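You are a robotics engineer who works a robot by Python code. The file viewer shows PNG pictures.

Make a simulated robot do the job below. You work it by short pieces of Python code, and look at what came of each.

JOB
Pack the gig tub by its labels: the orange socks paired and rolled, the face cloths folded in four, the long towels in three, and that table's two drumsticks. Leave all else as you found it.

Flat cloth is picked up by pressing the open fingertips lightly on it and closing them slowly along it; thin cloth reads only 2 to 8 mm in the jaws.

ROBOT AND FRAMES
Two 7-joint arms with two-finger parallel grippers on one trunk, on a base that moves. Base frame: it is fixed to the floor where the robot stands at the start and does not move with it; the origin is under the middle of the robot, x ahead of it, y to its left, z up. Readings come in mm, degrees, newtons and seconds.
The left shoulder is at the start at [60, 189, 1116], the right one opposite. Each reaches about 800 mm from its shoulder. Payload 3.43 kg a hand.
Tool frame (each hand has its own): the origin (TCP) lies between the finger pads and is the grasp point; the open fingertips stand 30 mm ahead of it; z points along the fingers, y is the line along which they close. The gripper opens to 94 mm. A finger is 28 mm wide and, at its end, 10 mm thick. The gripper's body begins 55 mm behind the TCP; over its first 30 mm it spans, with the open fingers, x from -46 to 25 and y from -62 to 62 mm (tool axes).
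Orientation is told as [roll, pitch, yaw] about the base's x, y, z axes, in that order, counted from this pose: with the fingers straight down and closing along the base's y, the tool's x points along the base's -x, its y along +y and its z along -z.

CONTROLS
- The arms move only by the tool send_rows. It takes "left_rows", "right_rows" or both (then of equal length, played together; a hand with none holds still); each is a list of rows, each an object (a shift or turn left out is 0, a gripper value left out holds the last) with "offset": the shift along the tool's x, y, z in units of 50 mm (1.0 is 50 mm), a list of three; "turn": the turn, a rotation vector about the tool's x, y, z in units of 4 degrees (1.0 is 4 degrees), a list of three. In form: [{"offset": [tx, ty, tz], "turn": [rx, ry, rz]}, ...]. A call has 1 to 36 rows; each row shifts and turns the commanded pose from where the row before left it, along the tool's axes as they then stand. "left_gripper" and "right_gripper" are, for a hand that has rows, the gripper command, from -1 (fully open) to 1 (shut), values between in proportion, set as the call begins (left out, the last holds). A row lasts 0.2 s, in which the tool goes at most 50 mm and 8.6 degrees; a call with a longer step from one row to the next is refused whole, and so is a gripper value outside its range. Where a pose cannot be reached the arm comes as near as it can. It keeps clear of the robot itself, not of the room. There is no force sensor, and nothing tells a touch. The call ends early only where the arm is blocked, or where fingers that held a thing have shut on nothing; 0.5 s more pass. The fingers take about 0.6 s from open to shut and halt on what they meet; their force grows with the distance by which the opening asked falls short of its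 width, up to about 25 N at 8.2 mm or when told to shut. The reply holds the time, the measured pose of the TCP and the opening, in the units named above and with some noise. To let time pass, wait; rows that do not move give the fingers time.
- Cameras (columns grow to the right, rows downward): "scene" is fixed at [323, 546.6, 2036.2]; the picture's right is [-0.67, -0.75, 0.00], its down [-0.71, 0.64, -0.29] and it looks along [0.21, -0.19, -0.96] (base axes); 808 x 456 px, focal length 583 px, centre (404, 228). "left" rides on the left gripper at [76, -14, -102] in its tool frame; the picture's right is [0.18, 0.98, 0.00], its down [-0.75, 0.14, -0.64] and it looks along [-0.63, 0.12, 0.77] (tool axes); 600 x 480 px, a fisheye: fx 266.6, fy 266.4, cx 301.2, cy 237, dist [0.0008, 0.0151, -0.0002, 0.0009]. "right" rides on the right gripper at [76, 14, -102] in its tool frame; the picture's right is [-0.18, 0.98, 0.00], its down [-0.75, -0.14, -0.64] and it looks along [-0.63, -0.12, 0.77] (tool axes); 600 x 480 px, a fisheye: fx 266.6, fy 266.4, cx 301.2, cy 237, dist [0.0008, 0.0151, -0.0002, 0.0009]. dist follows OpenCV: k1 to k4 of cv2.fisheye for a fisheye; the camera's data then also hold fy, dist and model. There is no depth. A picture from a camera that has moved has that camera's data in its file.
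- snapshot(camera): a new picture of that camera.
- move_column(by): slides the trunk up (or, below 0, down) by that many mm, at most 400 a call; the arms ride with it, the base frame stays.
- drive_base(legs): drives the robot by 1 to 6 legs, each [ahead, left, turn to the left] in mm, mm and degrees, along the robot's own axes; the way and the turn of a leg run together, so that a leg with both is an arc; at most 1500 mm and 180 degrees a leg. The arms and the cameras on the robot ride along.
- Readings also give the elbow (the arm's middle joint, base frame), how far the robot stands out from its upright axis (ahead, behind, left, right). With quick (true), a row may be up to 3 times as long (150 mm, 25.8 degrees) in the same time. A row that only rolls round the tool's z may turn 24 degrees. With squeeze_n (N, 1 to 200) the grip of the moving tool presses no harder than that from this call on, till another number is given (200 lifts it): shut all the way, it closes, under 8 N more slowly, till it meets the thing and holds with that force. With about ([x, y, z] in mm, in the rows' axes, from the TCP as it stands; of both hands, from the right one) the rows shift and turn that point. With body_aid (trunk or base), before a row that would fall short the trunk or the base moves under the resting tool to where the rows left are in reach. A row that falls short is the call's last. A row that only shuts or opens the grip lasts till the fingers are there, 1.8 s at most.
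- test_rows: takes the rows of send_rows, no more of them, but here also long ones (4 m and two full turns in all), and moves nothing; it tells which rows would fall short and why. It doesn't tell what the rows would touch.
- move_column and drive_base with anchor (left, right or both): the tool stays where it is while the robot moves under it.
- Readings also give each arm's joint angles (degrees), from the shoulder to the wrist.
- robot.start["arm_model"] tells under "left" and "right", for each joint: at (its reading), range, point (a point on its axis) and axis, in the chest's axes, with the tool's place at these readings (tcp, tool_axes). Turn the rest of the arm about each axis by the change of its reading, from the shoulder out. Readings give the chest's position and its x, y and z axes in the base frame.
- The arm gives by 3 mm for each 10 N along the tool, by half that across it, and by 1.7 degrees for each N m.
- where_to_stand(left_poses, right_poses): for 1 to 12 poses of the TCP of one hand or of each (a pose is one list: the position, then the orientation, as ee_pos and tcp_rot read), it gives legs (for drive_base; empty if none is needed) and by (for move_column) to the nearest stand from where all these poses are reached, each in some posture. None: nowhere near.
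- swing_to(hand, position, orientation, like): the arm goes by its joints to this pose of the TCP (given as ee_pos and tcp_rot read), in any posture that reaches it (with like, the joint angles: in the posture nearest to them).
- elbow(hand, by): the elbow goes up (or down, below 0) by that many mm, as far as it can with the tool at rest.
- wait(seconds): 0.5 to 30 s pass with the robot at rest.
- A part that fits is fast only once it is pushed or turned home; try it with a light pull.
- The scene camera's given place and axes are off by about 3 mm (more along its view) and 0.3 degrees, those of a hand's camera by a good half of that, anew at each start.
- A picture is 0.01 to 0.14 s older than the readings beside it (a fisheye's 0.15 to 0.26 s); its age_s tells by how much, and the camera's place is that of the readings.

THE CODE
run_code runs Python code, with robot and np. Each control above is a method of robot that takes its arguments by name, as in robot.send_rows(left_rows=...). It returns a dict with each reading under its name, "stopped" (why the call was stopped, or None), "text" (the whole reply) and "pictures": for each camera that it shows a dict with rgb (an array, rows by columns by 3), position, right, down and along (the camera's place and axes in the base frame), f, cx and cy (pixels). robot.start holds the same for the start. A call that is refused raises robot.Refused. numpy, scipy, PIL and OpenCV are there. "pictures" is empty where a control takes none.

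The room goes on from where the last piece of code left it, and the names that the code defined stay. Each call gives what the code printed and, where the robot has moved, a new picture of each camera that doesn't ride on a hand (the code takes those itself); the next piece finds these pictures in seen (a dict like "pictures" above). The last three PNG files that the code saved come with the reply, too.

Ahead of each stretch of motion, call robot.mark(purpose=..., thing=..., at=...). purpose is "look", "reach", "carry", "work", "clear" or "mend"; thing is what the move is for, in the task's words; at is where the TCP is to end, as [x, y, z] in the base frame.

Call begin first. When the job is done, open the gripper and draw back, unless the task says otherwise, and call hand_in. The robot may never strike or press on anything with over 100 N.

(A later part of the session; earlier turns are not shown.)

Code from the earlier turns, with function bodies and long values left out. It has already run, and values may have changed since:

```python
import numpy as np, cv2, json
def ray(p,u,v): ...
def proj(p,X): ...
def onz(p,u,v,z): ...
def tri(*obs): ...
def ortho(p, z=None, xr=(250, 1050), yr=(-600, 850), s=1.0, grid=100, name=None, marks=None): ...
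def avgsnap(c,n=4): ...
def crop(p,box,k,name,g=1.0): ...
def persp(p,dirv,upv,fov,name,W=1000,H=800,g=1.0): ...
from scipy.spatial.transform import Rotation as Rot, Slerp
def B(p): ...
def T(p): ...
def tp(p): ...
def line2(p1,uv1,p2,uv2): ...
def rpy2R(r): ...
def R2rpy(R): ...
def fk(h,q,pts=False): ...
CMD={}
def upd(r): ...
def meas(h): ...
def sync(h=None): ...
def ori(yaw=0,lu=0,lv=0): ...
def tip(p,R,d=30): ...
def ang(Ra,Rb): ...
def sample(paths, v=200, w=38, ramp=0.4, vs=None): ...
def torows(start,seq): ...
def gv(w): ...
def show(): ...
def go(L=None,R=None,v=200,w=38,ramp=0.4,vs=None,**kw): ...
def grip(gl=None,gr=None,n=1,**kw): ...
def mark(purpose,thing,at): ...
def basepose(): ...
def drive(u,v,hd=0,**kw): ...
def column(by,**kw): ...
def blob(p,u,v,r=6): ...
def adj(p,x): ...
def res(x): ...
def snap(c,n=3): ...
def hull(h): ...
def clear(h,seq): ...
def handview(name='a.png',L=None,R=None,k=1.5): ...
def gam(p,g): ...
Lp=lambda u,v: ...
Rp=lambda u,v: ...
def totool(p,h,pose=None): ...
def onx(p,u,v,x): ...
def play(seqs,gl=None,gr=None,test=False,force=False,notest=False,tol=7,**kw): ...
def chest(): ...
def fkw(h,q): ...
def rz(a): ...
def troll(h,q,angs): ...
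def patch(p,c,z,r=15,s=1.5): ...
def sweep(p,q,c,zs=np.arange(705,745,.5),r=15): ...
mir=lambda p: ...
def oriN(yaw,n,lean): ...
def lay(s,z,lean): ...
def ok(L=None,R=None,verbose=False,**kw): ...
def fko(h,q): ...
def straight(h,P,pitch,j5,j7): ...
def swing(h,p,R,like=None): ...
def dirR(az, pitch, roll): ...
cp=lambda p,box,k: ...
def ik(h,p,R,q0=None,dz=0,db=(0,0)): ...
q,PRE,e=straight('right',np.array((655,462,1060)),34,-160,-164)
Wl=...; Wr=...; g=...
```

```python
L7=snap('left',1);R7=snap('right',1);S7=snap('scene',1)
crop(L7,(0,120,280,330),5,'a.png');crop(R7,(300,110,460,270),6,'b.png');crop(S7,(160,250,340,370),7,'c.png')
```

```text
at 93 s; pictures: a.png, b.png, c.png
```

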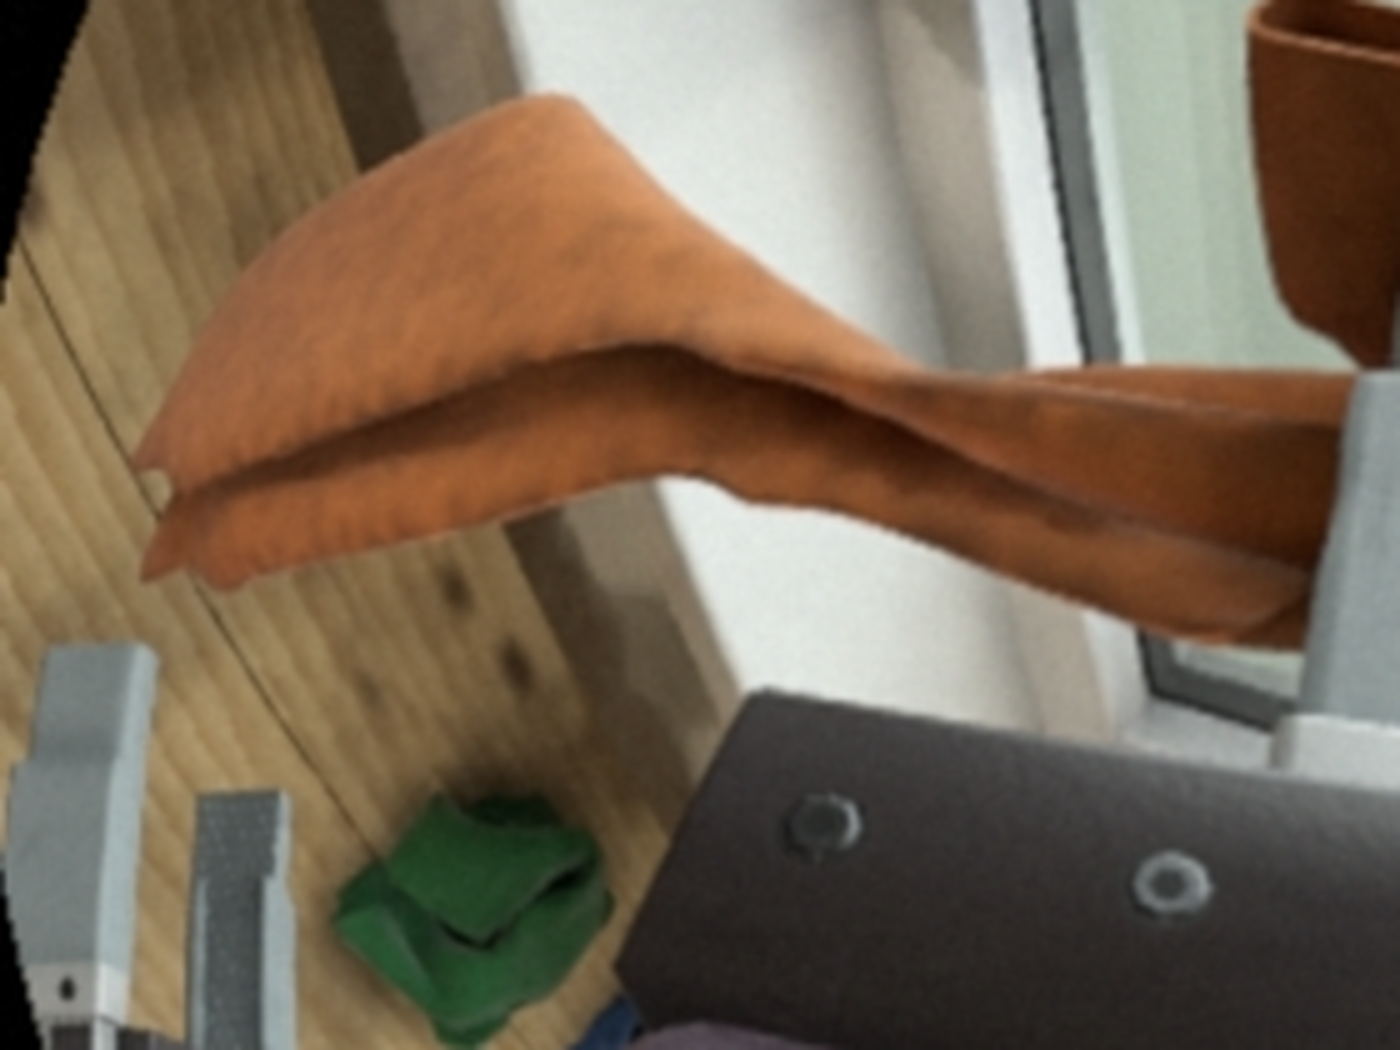

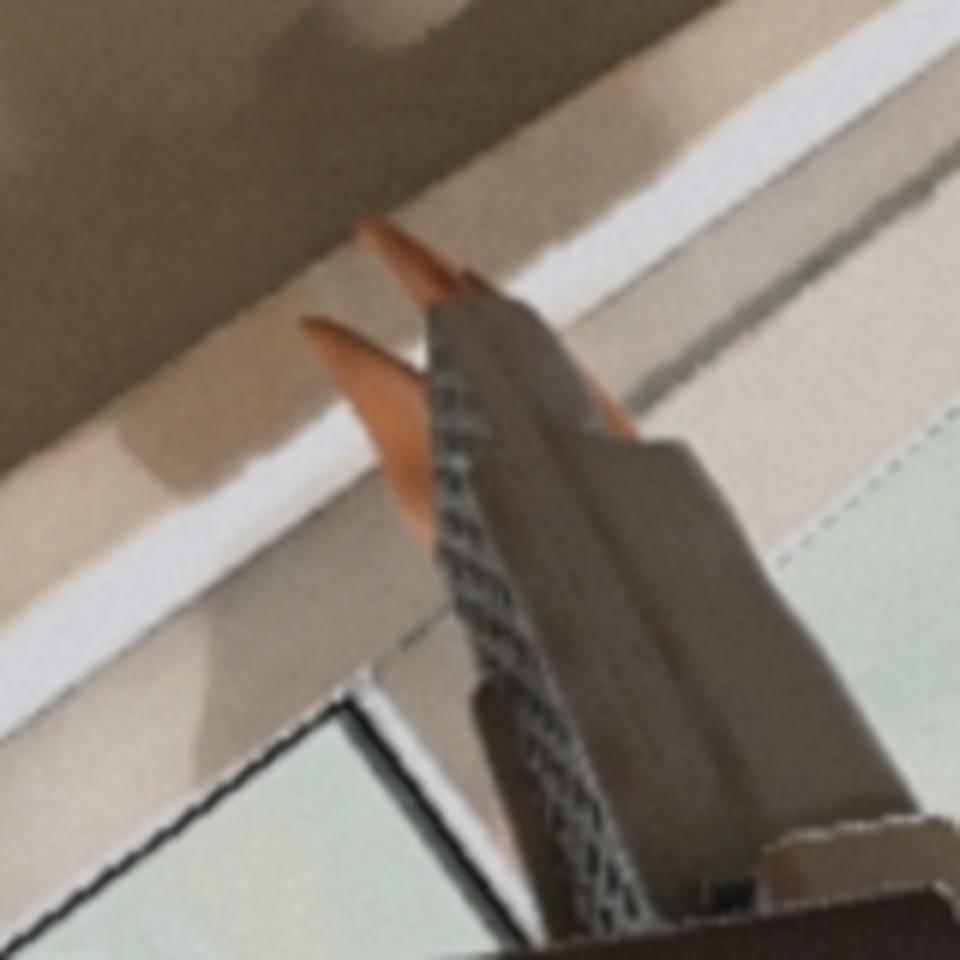

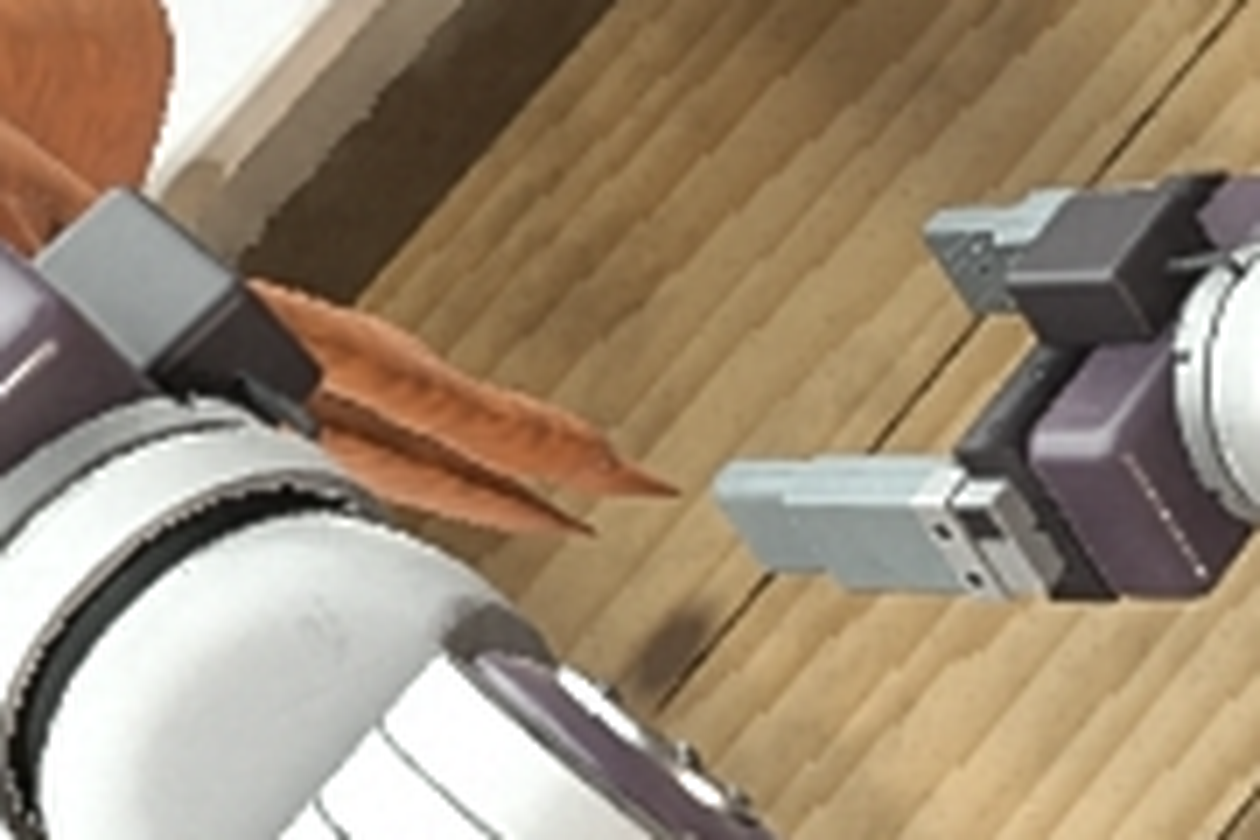

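```python
l=cp(L7,(0,120),5);r_=cp(R7,(300,110),6);s_=cp(S7,(160,250),7)
F=dict(Ah=tri(r_(300,320),s_(682,492),l(142,582)),Bh=tri(r_(360,217),s_(597,533)),As=tri(s_(605,440),l(230,590)),Aedge=tri(s_(255,280),l(670,478)))
print(F)
print(tri(r_(360,217),l(165,515)),tri(r_(360,217),l(133,468)))
for Pm,pi in [((734,522,1075),20),((728,520,1078),22)]:
    q,(p,R),e=straight('right',np.array(Pm),pi,-155,-164);print(Pm,pi,np.round(q),round(e,1),{k:(R.T@(v[0]-p)).round() for k,v in F.items()})
```

```text
{'Ah': (array([ 695. ,  512.9, 1039.5]), [1.6, 3.6, 3.6]), 'Bh': (array([ 709.5,  535.7, 1028. ]), [1.6, 1.6]), 'As': (array([ 704.4,  515.5, 1093.2]), [1.7, 1.7]), 'Aedge': (array([ 755.3,  531.8, 1208.6]), [8.0, 8.0])}
(array([ 705.7,  524.1, 1032.7]), [7.6, 7.6]) (array([ 708. ,  532. , 1029.2]), [1.1, 1.1])
(734, 522, 1075) 20 [ -33.   -6.   71.   45. -155.    0. -164.] 0.0 {'Ah': array([ 44., -20., -23.]), 'Bh': array([ 53., -13.,   4.]), 'As': array([  2.,  13., -33.]), 'Aedge': array([-104.,   84.,  -24.])}
(728, 520, 1078) 22 [ -33.   -4.   63.   54. -155.    0. -164.] 0.0 {'Ah': array([ 44., -22., -15.]), 'Bh': array([ 52., -14.,  13.]), 'As': array([  2.,  11., -26.]), 'Aedge': array([-104.,   82.,  -22.])}
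at 93 s; pictures: none, as the robot has not moved
```

```python
pl,Rl=CMD['left']
q1,M1,e1=straight('right',np.array((662,470,1061)),33,-155,-166)
q2,M2,e2=straight('right',np.array((700,498,1068)),26,-155,-166)
q3,M3,e3=straight('right',np.array((734,522,1075)),20,-155,-166);print(e1,e2,e3)
Lh=(pl+[10,-15,18],Rl)
mark('reach','orange socks',M3[0])
go(L=[Lh,Lh,Lh],R=[M1,M2,M3],vs=[25,60,60],ramp=0.6)
show()
L7=snap('left',1);R7=snap('right',1);S7=snap('scene',1)
handview('a.png',L7,R7);crop(S7,(160,250,340,370),7,'c.png')
```

```text
2.2737367544323206e-13 2.2737367544323206e-13 2.2737367544323206e-13
OFF time: 96.4
left_ee_pos: [649.3, 686.7, 1381.4]
left_tcp_rot: [68.7, 9.4, -81.6]
left_grip_width: 4.8
left_joint angles: [-3.6, 20.9, -14.7, 60.9, -5.9, 44.1, -94.4]
left_elbow: [227.0, 614.0, 1319.0]
right_ee_pos: [628.8, 648.0, 1070.2]
right_tcp_rot: [58.2, -46.6, -22.9]
right_grip_width: 79.6
right_joint angles: [-33.2, 0.3, 56.4, 59.3, -163.0, 5.2, -157.6]
right_elbow: [303.1, 336.1, 1232.9]
left joints allow a turn about the tool's z of: [70.0, -260.0]
right joints allow a turn about the tool's z of: [360.0, -10.0]
trunk travel left (down, up): [-589.0, 401.0]
robot x, y, heading: [97.4, 4
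left [ 766.5  552.9 1381.4] z [ 0.93  0.02 -0.36] y [ 0.36 -0.17  0.92] w 4.8 err [-0.5  0.6  0.6] 0.3 q [-4.0, 21.0, -15.0, 61.0, -6.0, 44.0, -94.0]
right [ 739.1  518.7 1070.2] z [ 0.79  0.49 -0.36] y [-0.22  0.78  0.58] w 79.6 err [ 5.1 -3.3 -4.8] 2.0 q [-33.0, 0.0, 56.0, 59.0, -163.0, 5.0, -158.0]
base [171. 375.] 0.7 chest z 1016.0 t 96.4
Traceback (most recent call last):
  File "code51", line 7, in <module>
    go(L=[Lh,Lh,Lh],R=[M1,M2,M3],vs=[25,60,60],ramp=0.6)
    ~~^^^^^^^^^^^^^^^^^^^^^^^^^^^^^^^^^^^^^^^^^^^^^^^^^^
  File "code7", line 82, in go
    return play(sample(paths,v,w,ramp,vs),**kw)
  File "code23", line 24, in play
    print('OFF',r['text'][:600]);show();sync();raise Exception('off')
                                               ^^^^^^^^^^^^^^^^^^^^^^
Exception: off
at 96 s; pictures: scene
```

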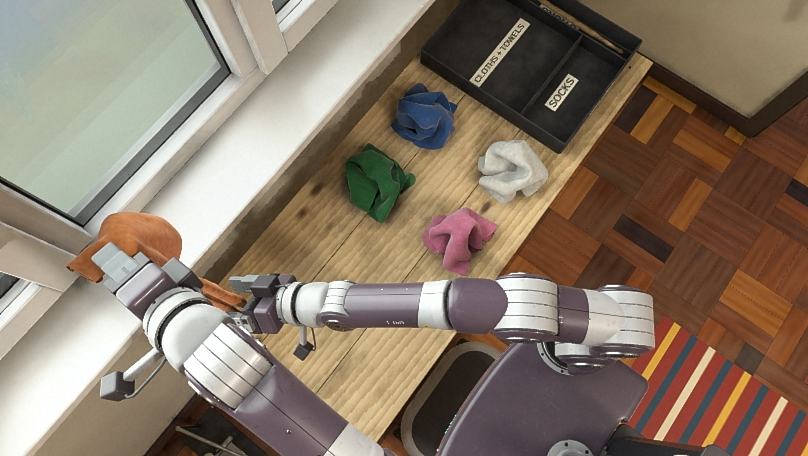

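```python
L7=snap('left',1);R7=snap('right',1);S7=snap('scene',1)
handview('a.png',L7,R7);crop(S7,(160,250,340,370),7,'c.png');crop(L7,(0,120,280,330),4,'b.png')
```

```text
at 96 s; pictures: a.png, c.png, b.png
```

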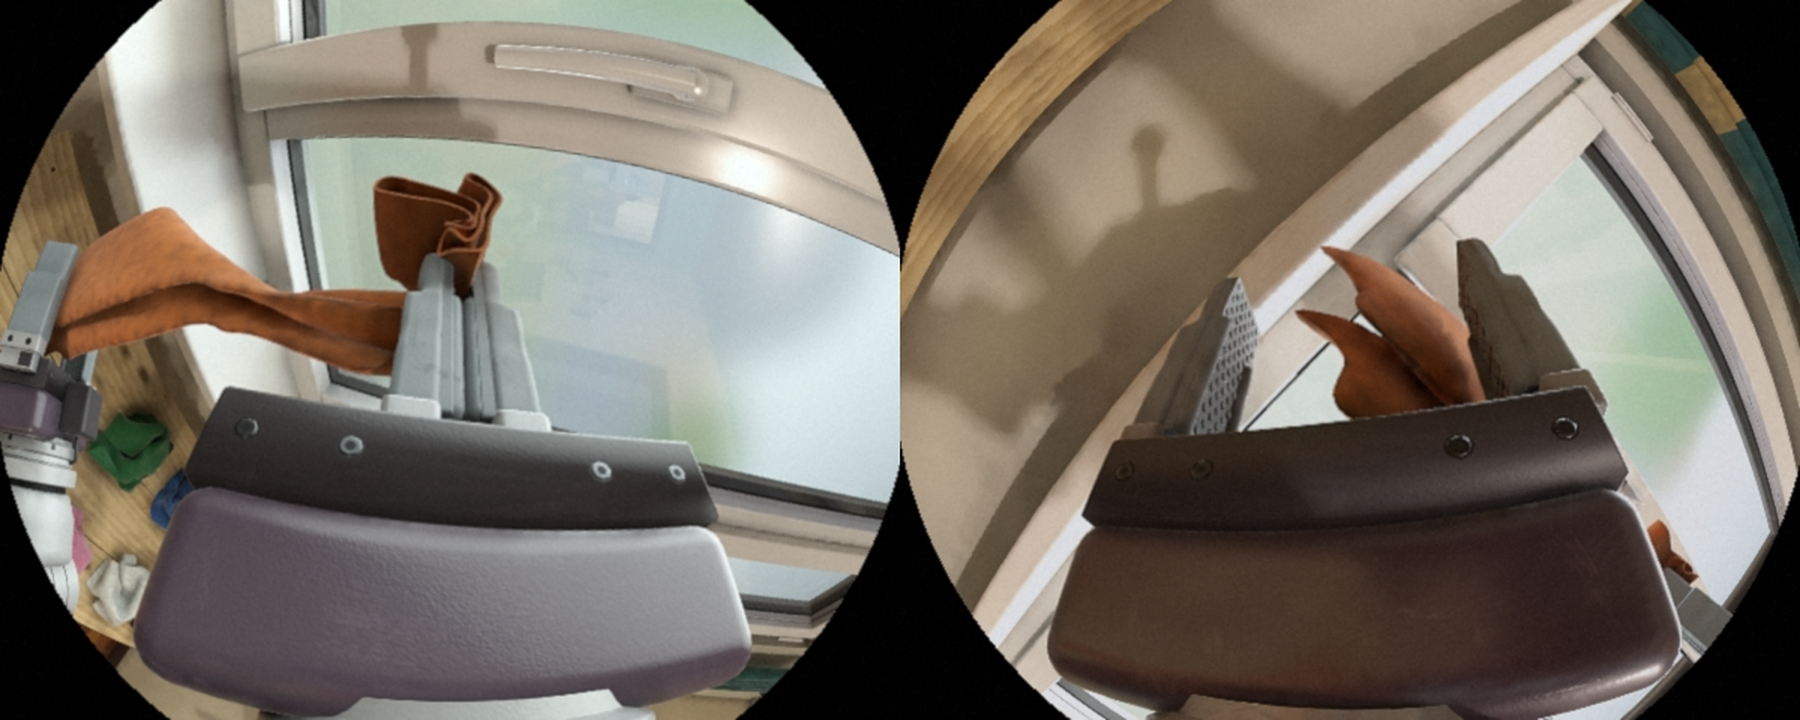

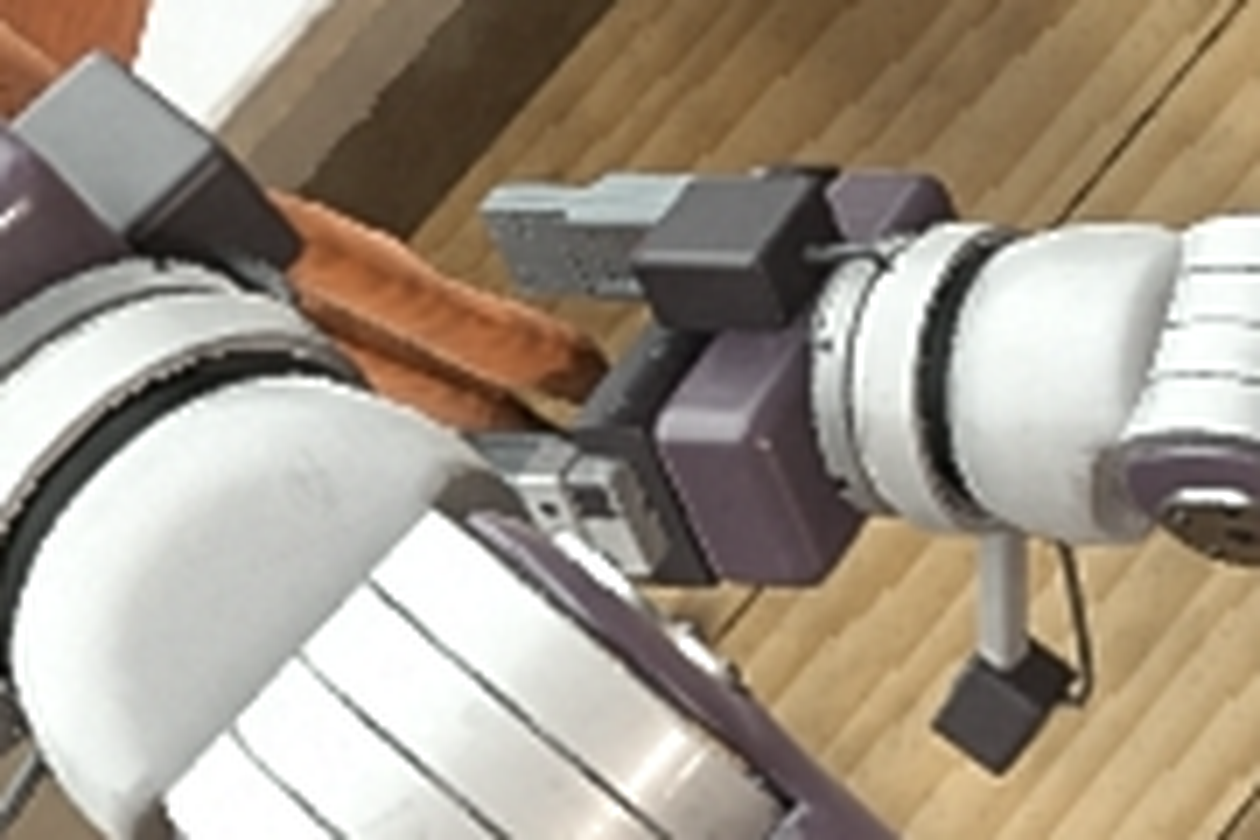

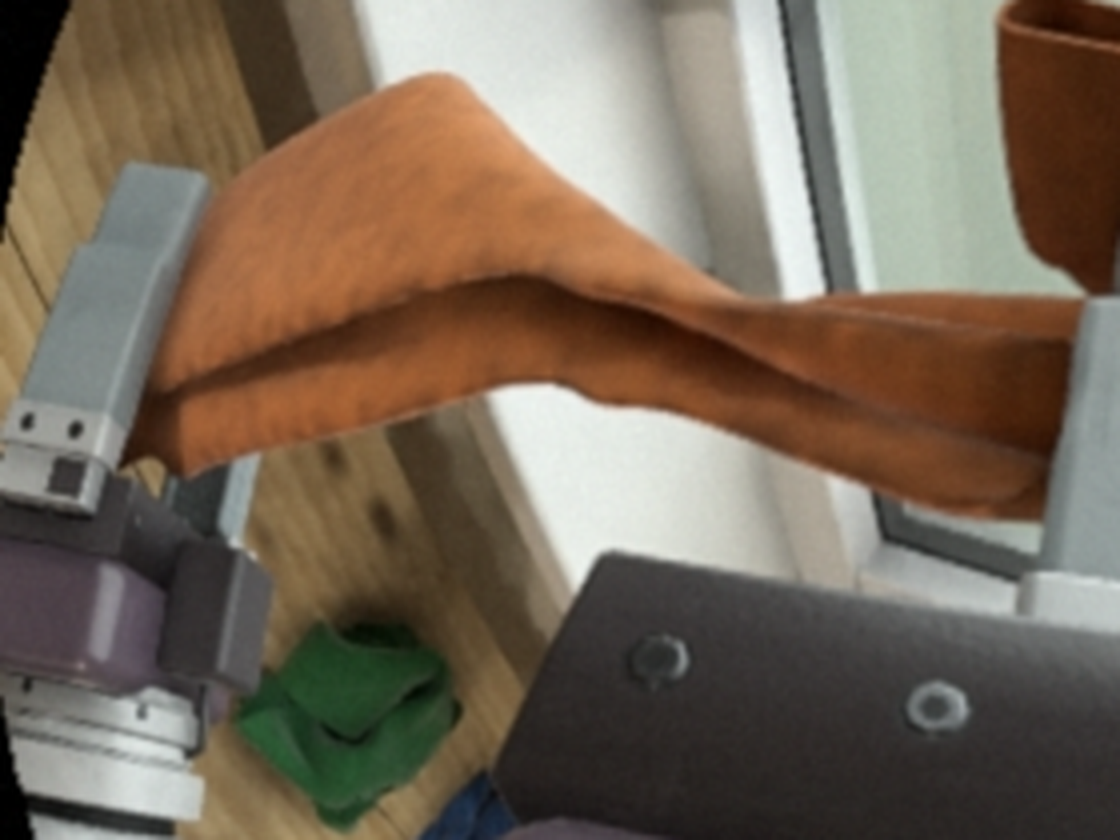

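```python
pl,Rl=CMD['left']
mark('reach','orange socks',CMD['right'][0])
go(L=[(pl+[0,0,-11],Rl)],v=40)
grip(gr=0,squeeze_n=25)
show()
L7=snap('left',1);R7=snap('right',1);S7=snap('scene',1)
handview('a.png',L7,R7);crop(L7,(0,120,280,330),4,'b.png')
p,R=CMD['right']
seq=[(p,R@rz(20*i)) for i in range(1,34)]
print(robot.test_rows(right_rows=[{'turn':[0,0,5.0]}]*33)['text'])
```

```text
left [ 766.6  552.9 1370.6] z [ 0.93  0.02 -0.36] y [ 0.36 -0.17  0.92] w 4.8 err [ 0.1 -0.   0.2] 0.0 q [-4.0, 19.0, -14.0, 65.0, -6.0, 41.0, -94.0]
right [ 738.9  518.8 1069.8] z [ 0.79  0.49 -0.36] y [-0.22  0.78  0.58] w 8.1 err [-0.2  0.1 -0.4] 0.1 q [-33.0, 0.0, 56.0, 60.0, -163.0, 5.0, -158.0]
base [171. 375.] 0.7 chest z 1016.0 t 98.9
right hand would fall short: row 25 (row 25: joint 3, 7 at its end (1 is at the shoulder); short by 2.0 mm and 7.0 degrees; another posture of the arm reaches the last pose; with body_aid the robot looks for a place from which the rows are in reach)
at 101 s; pictures: scene, a.png, b.png
```

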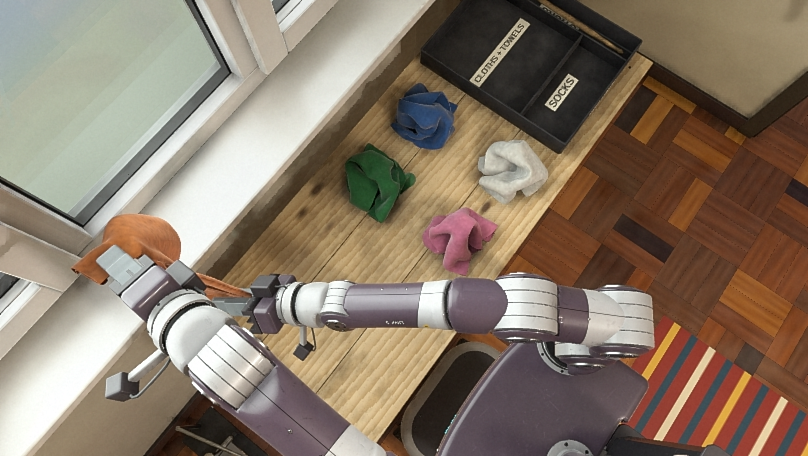

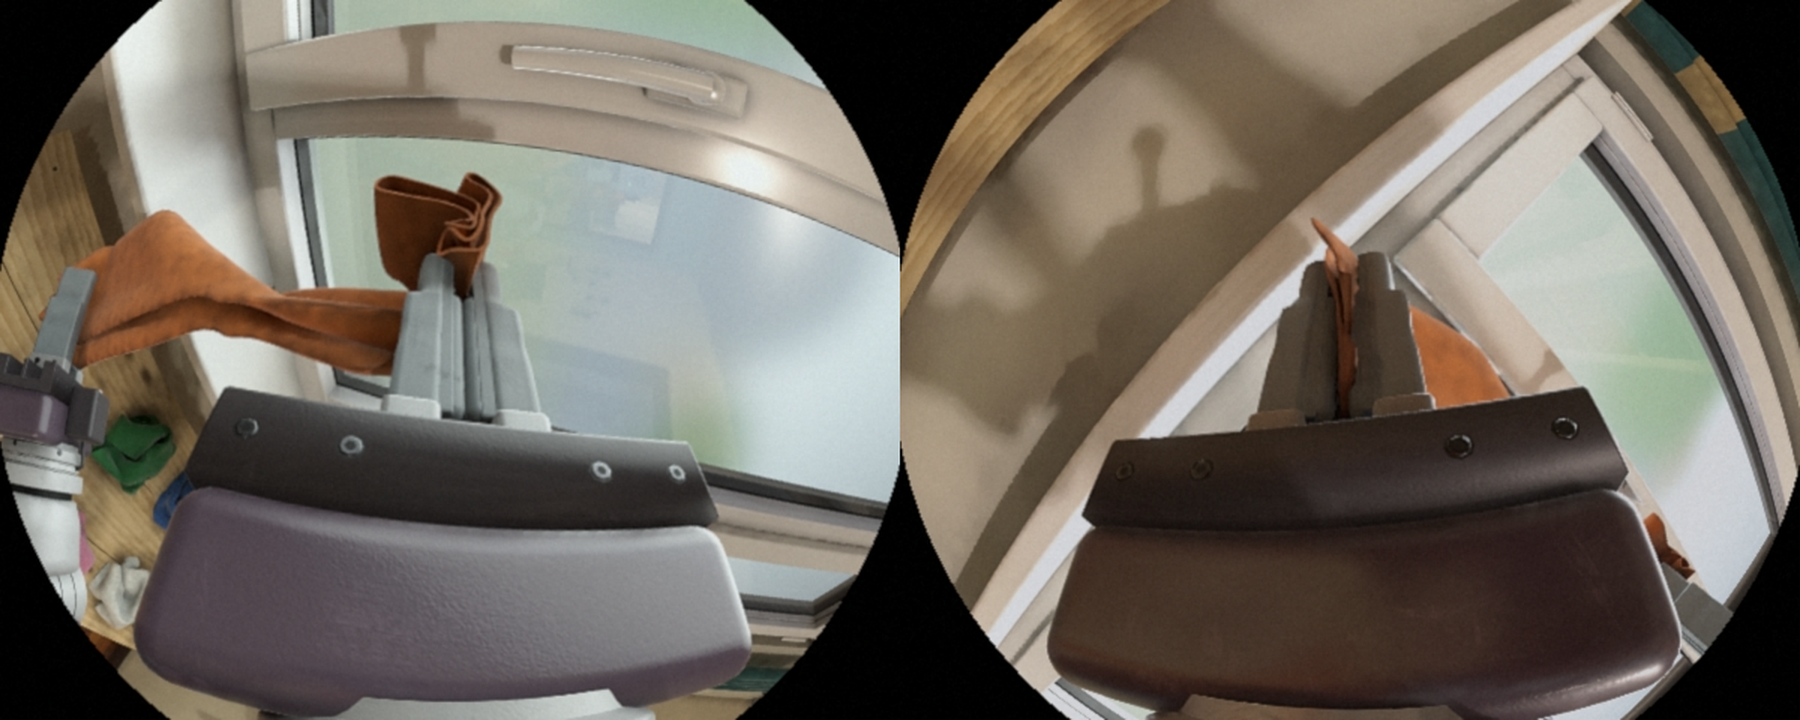

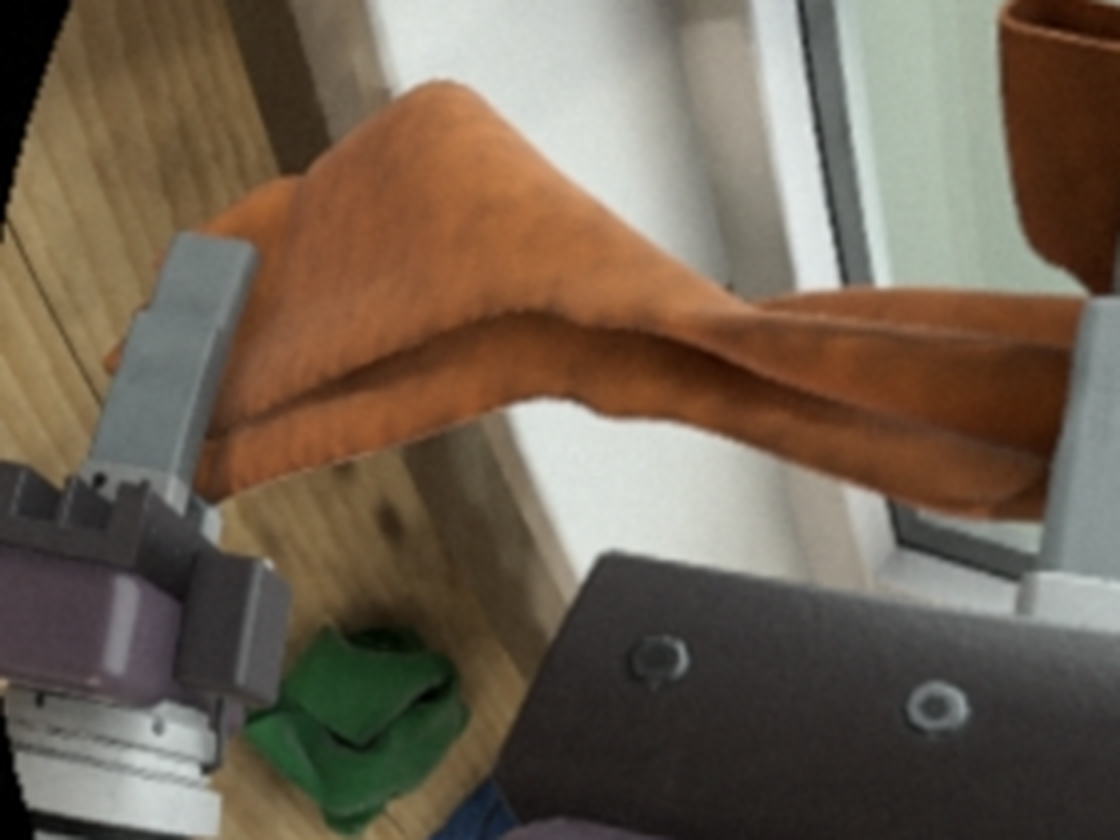

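```python
MP,MR=CMD['right'];ax=MR[:,2];el=np.cross([0,0,1],ax);el/=np.linalg.norm(el);eu=np.cross(ax,el);C0=MP-24*ax
WIND={'m':0.,'a':0.}
def used(phi): return np.interp(phi,[0,90,180,270,360,450,540,630,720],[0,22,61,99,137,181,228,277,326])
def wind(m1,a1,L,ori1,step=12,az0=None):
    m0,a0=WIND['m'],WIND['a'];N=int(np.ceil(abs(m1-m0)/step))+2
    s=np.cumsum(np.r_[.3,.7,np.ones(N-4),.7,.3]);s/=s[-1]
    p0,Q0=CMD['left'];t0=p0+30*Q0[:,2]
    def tgt(m,a): return C0+(L-used(36+m+a))*(np.cos(np.radians(a))*eu+np.sin(np.radians(a))*el)
    d0=t0-tgt(m0,a0);sl=Slerp([0,1],Rot.from_matrix([Q0,ori1]))
    Ls=[tip(tgt(m0+(m1-m0)*x,a0+(a1-a0)*x)+d0*(1-x),sl(min(x,1)).as_matrix()) for x in s]
    ms=np.diff(np.r_[0,s])*(m1-m0)
    args=dict(left_rows=torows(CMD['left'],Ls),right_rows=[{'turn':[0,0,float(d/4)]} for d in ms])
    t=robot.test_rows(**args)['text']
    if 'every row' not in t: print(t);return
    r=upd(robot.send_rows(**args));print(r['stopped'])
    CMD['left']=Ls[-1];CMD['right']=(MP,MR@rz(m1));WIND.update(m=m1,a=a1);show()
def views():
    global L7,R7,S7
    L7=snap('left',1);R7=snap('right',1);S7=snap('scene',1)
    handview('a.png',L7,R7);crop(S7,(120,220,360,400),5,'c.png')
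mark('work','orange socks',MP)
wind(125,22,318,dirR(1,36,110));views()
```

```text
None
left [ 718.3  633.2 1317.2] z [ 0.81  0.02 -0.59] y [ 0.56 -0.33  0.76] w 4.8 err [ 0.5  0.1 -0.3] 0.1 q [11.0, 14.0, -12.0, 72.0, 10.0, 53.0, -122.0]
right [ 738.8  519.7 1069.4] z [ 0.79  0.5  -0.36] y [ 0.6  -0.76  0.26] w 8.1 err [-0.3  1.  -0.8] 0.2 q [-33.0, -4.0, 68.0, 47.0, -106.0, 2.0, -89.0]
base [171. 375.] 0.7 chest z 1016.0 t 104.2
at 107 s; pictures: scene, a.png, c.png
```

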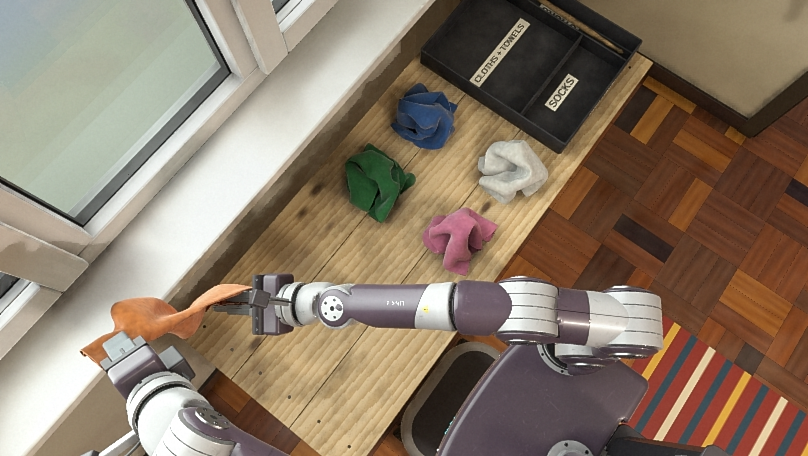

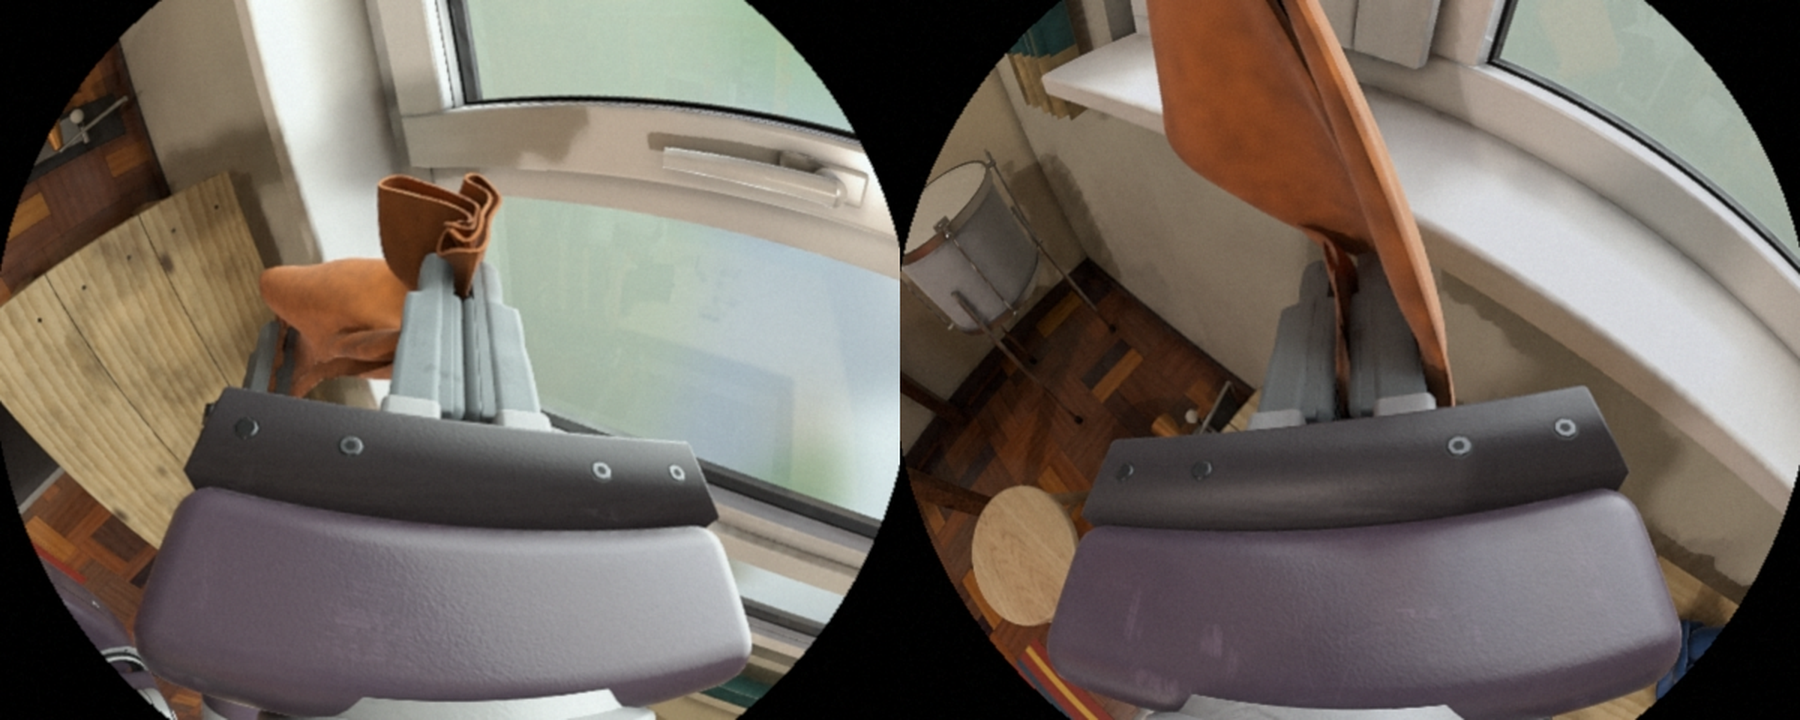

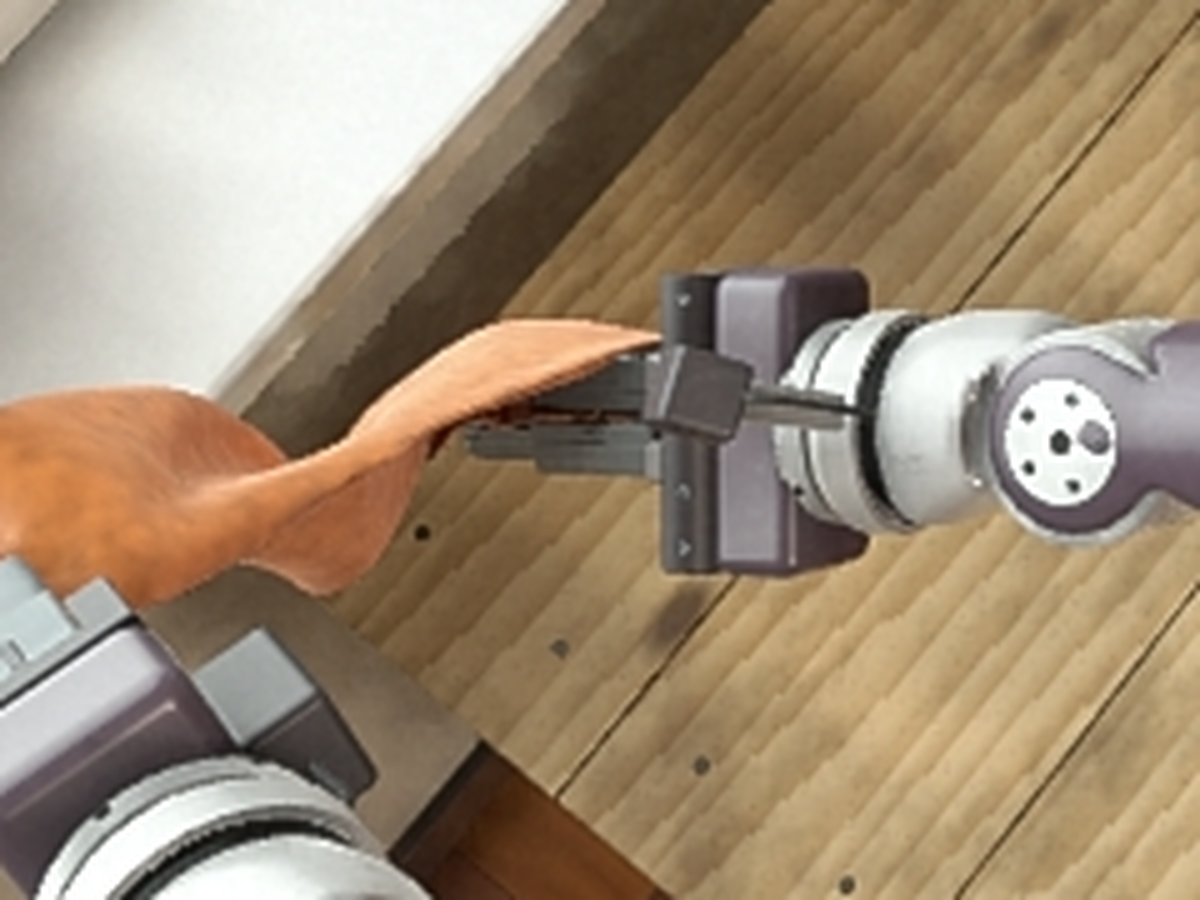

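```python
C0=MP-42*ax
wind(215,40,333,dirR(0,44,110));views()
```

```text
None
left [ 661.4  653.4 1265.7] z [ 0.72  0.   -0.69] y [ 0.65 -0.34  0.68] w 4.7 err [ 0.9 -0.3 -1.3] 0.3 q [16.0, 4.0, -9.0, 87.0, 15.0, 54.0, -131.0]
right [ 738.6  519.2 1069.9] z [ 0.79  0.5  -0.36] y [-0.14 -0.43 -0.89] w 8.1 err [-0.5  0.5 -0.3] 0.6 q [-33.0, -5.0, 71.0, 44.0, -61.0, 1.0, -45.0]
base [171. 375.] 0.7 chest z 1016.0 t 110.3
at 110 s; pictures: scene, a.png, c.png
```

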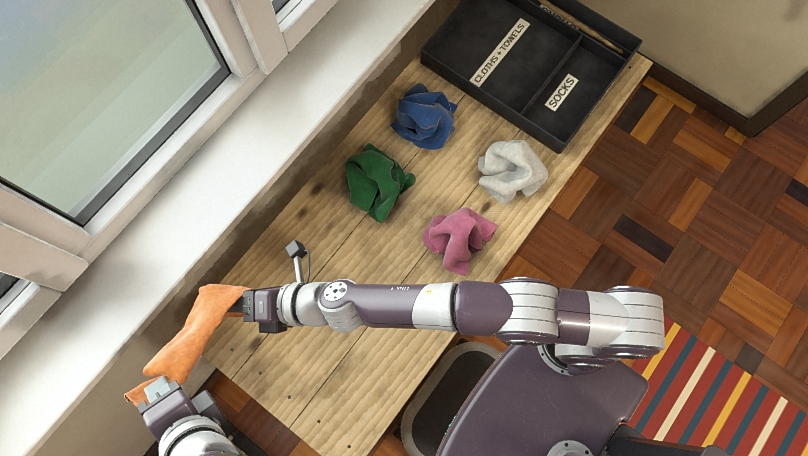

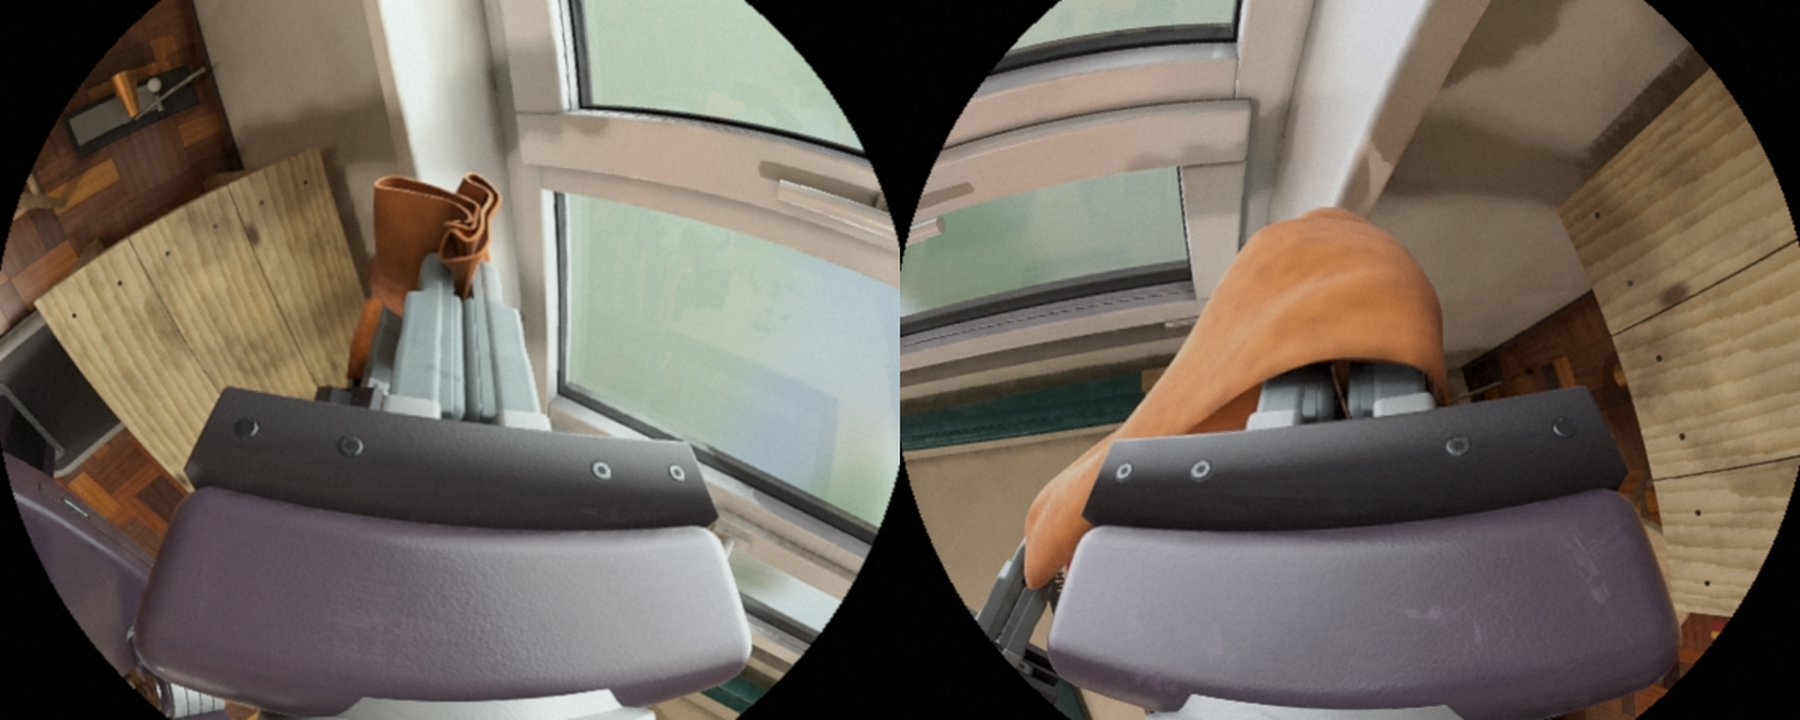

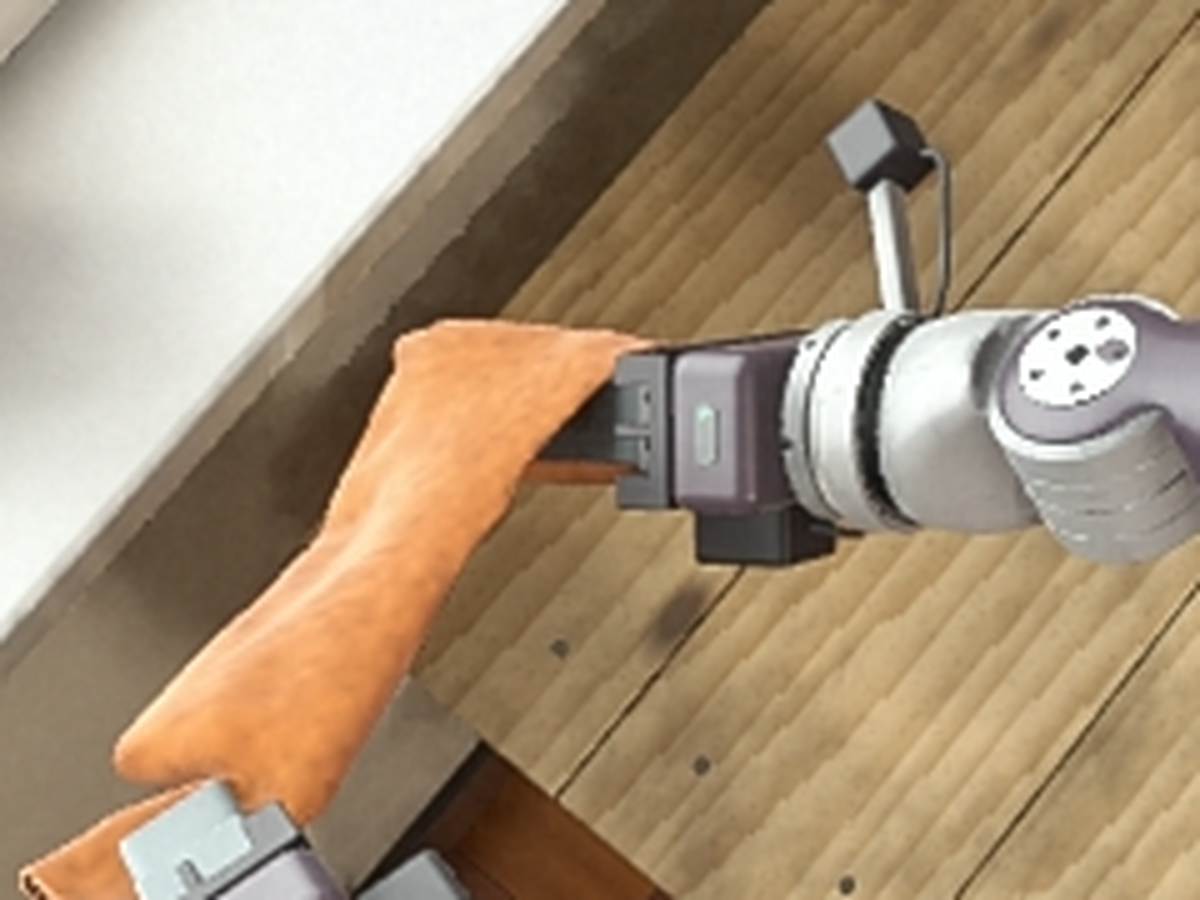

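```python
C0=MP-36*ax
wind(320,60,328,dirR(0,50,105));views()
```

```text
None
left [ 642.2  636.1 1182. ] z [ 0.64  0.   -0.76] y [ 0.74 -0.25  0.62] w 4.7 err [ 0.9 -0.6 -0.5] 0.3 q [13.0, -2.0, -4.0, 102.0, 12.0, 44.0, -124.0]
right [ 739.1  519.1 1069.7] z [ 0.79  0.49 -0.36] y [-0.54  0.84 -0.02] w 7.9 err [-0.   0.4 -0.5] 0.3 q [-33.0, -8.0, 85.0, 27.0, -11.0, 8.0, 10.0]
base [171. 375.] 0.7 chest z 1016.7 t 113.1
at 113 s; pictures: scene, a.png, c.png
```

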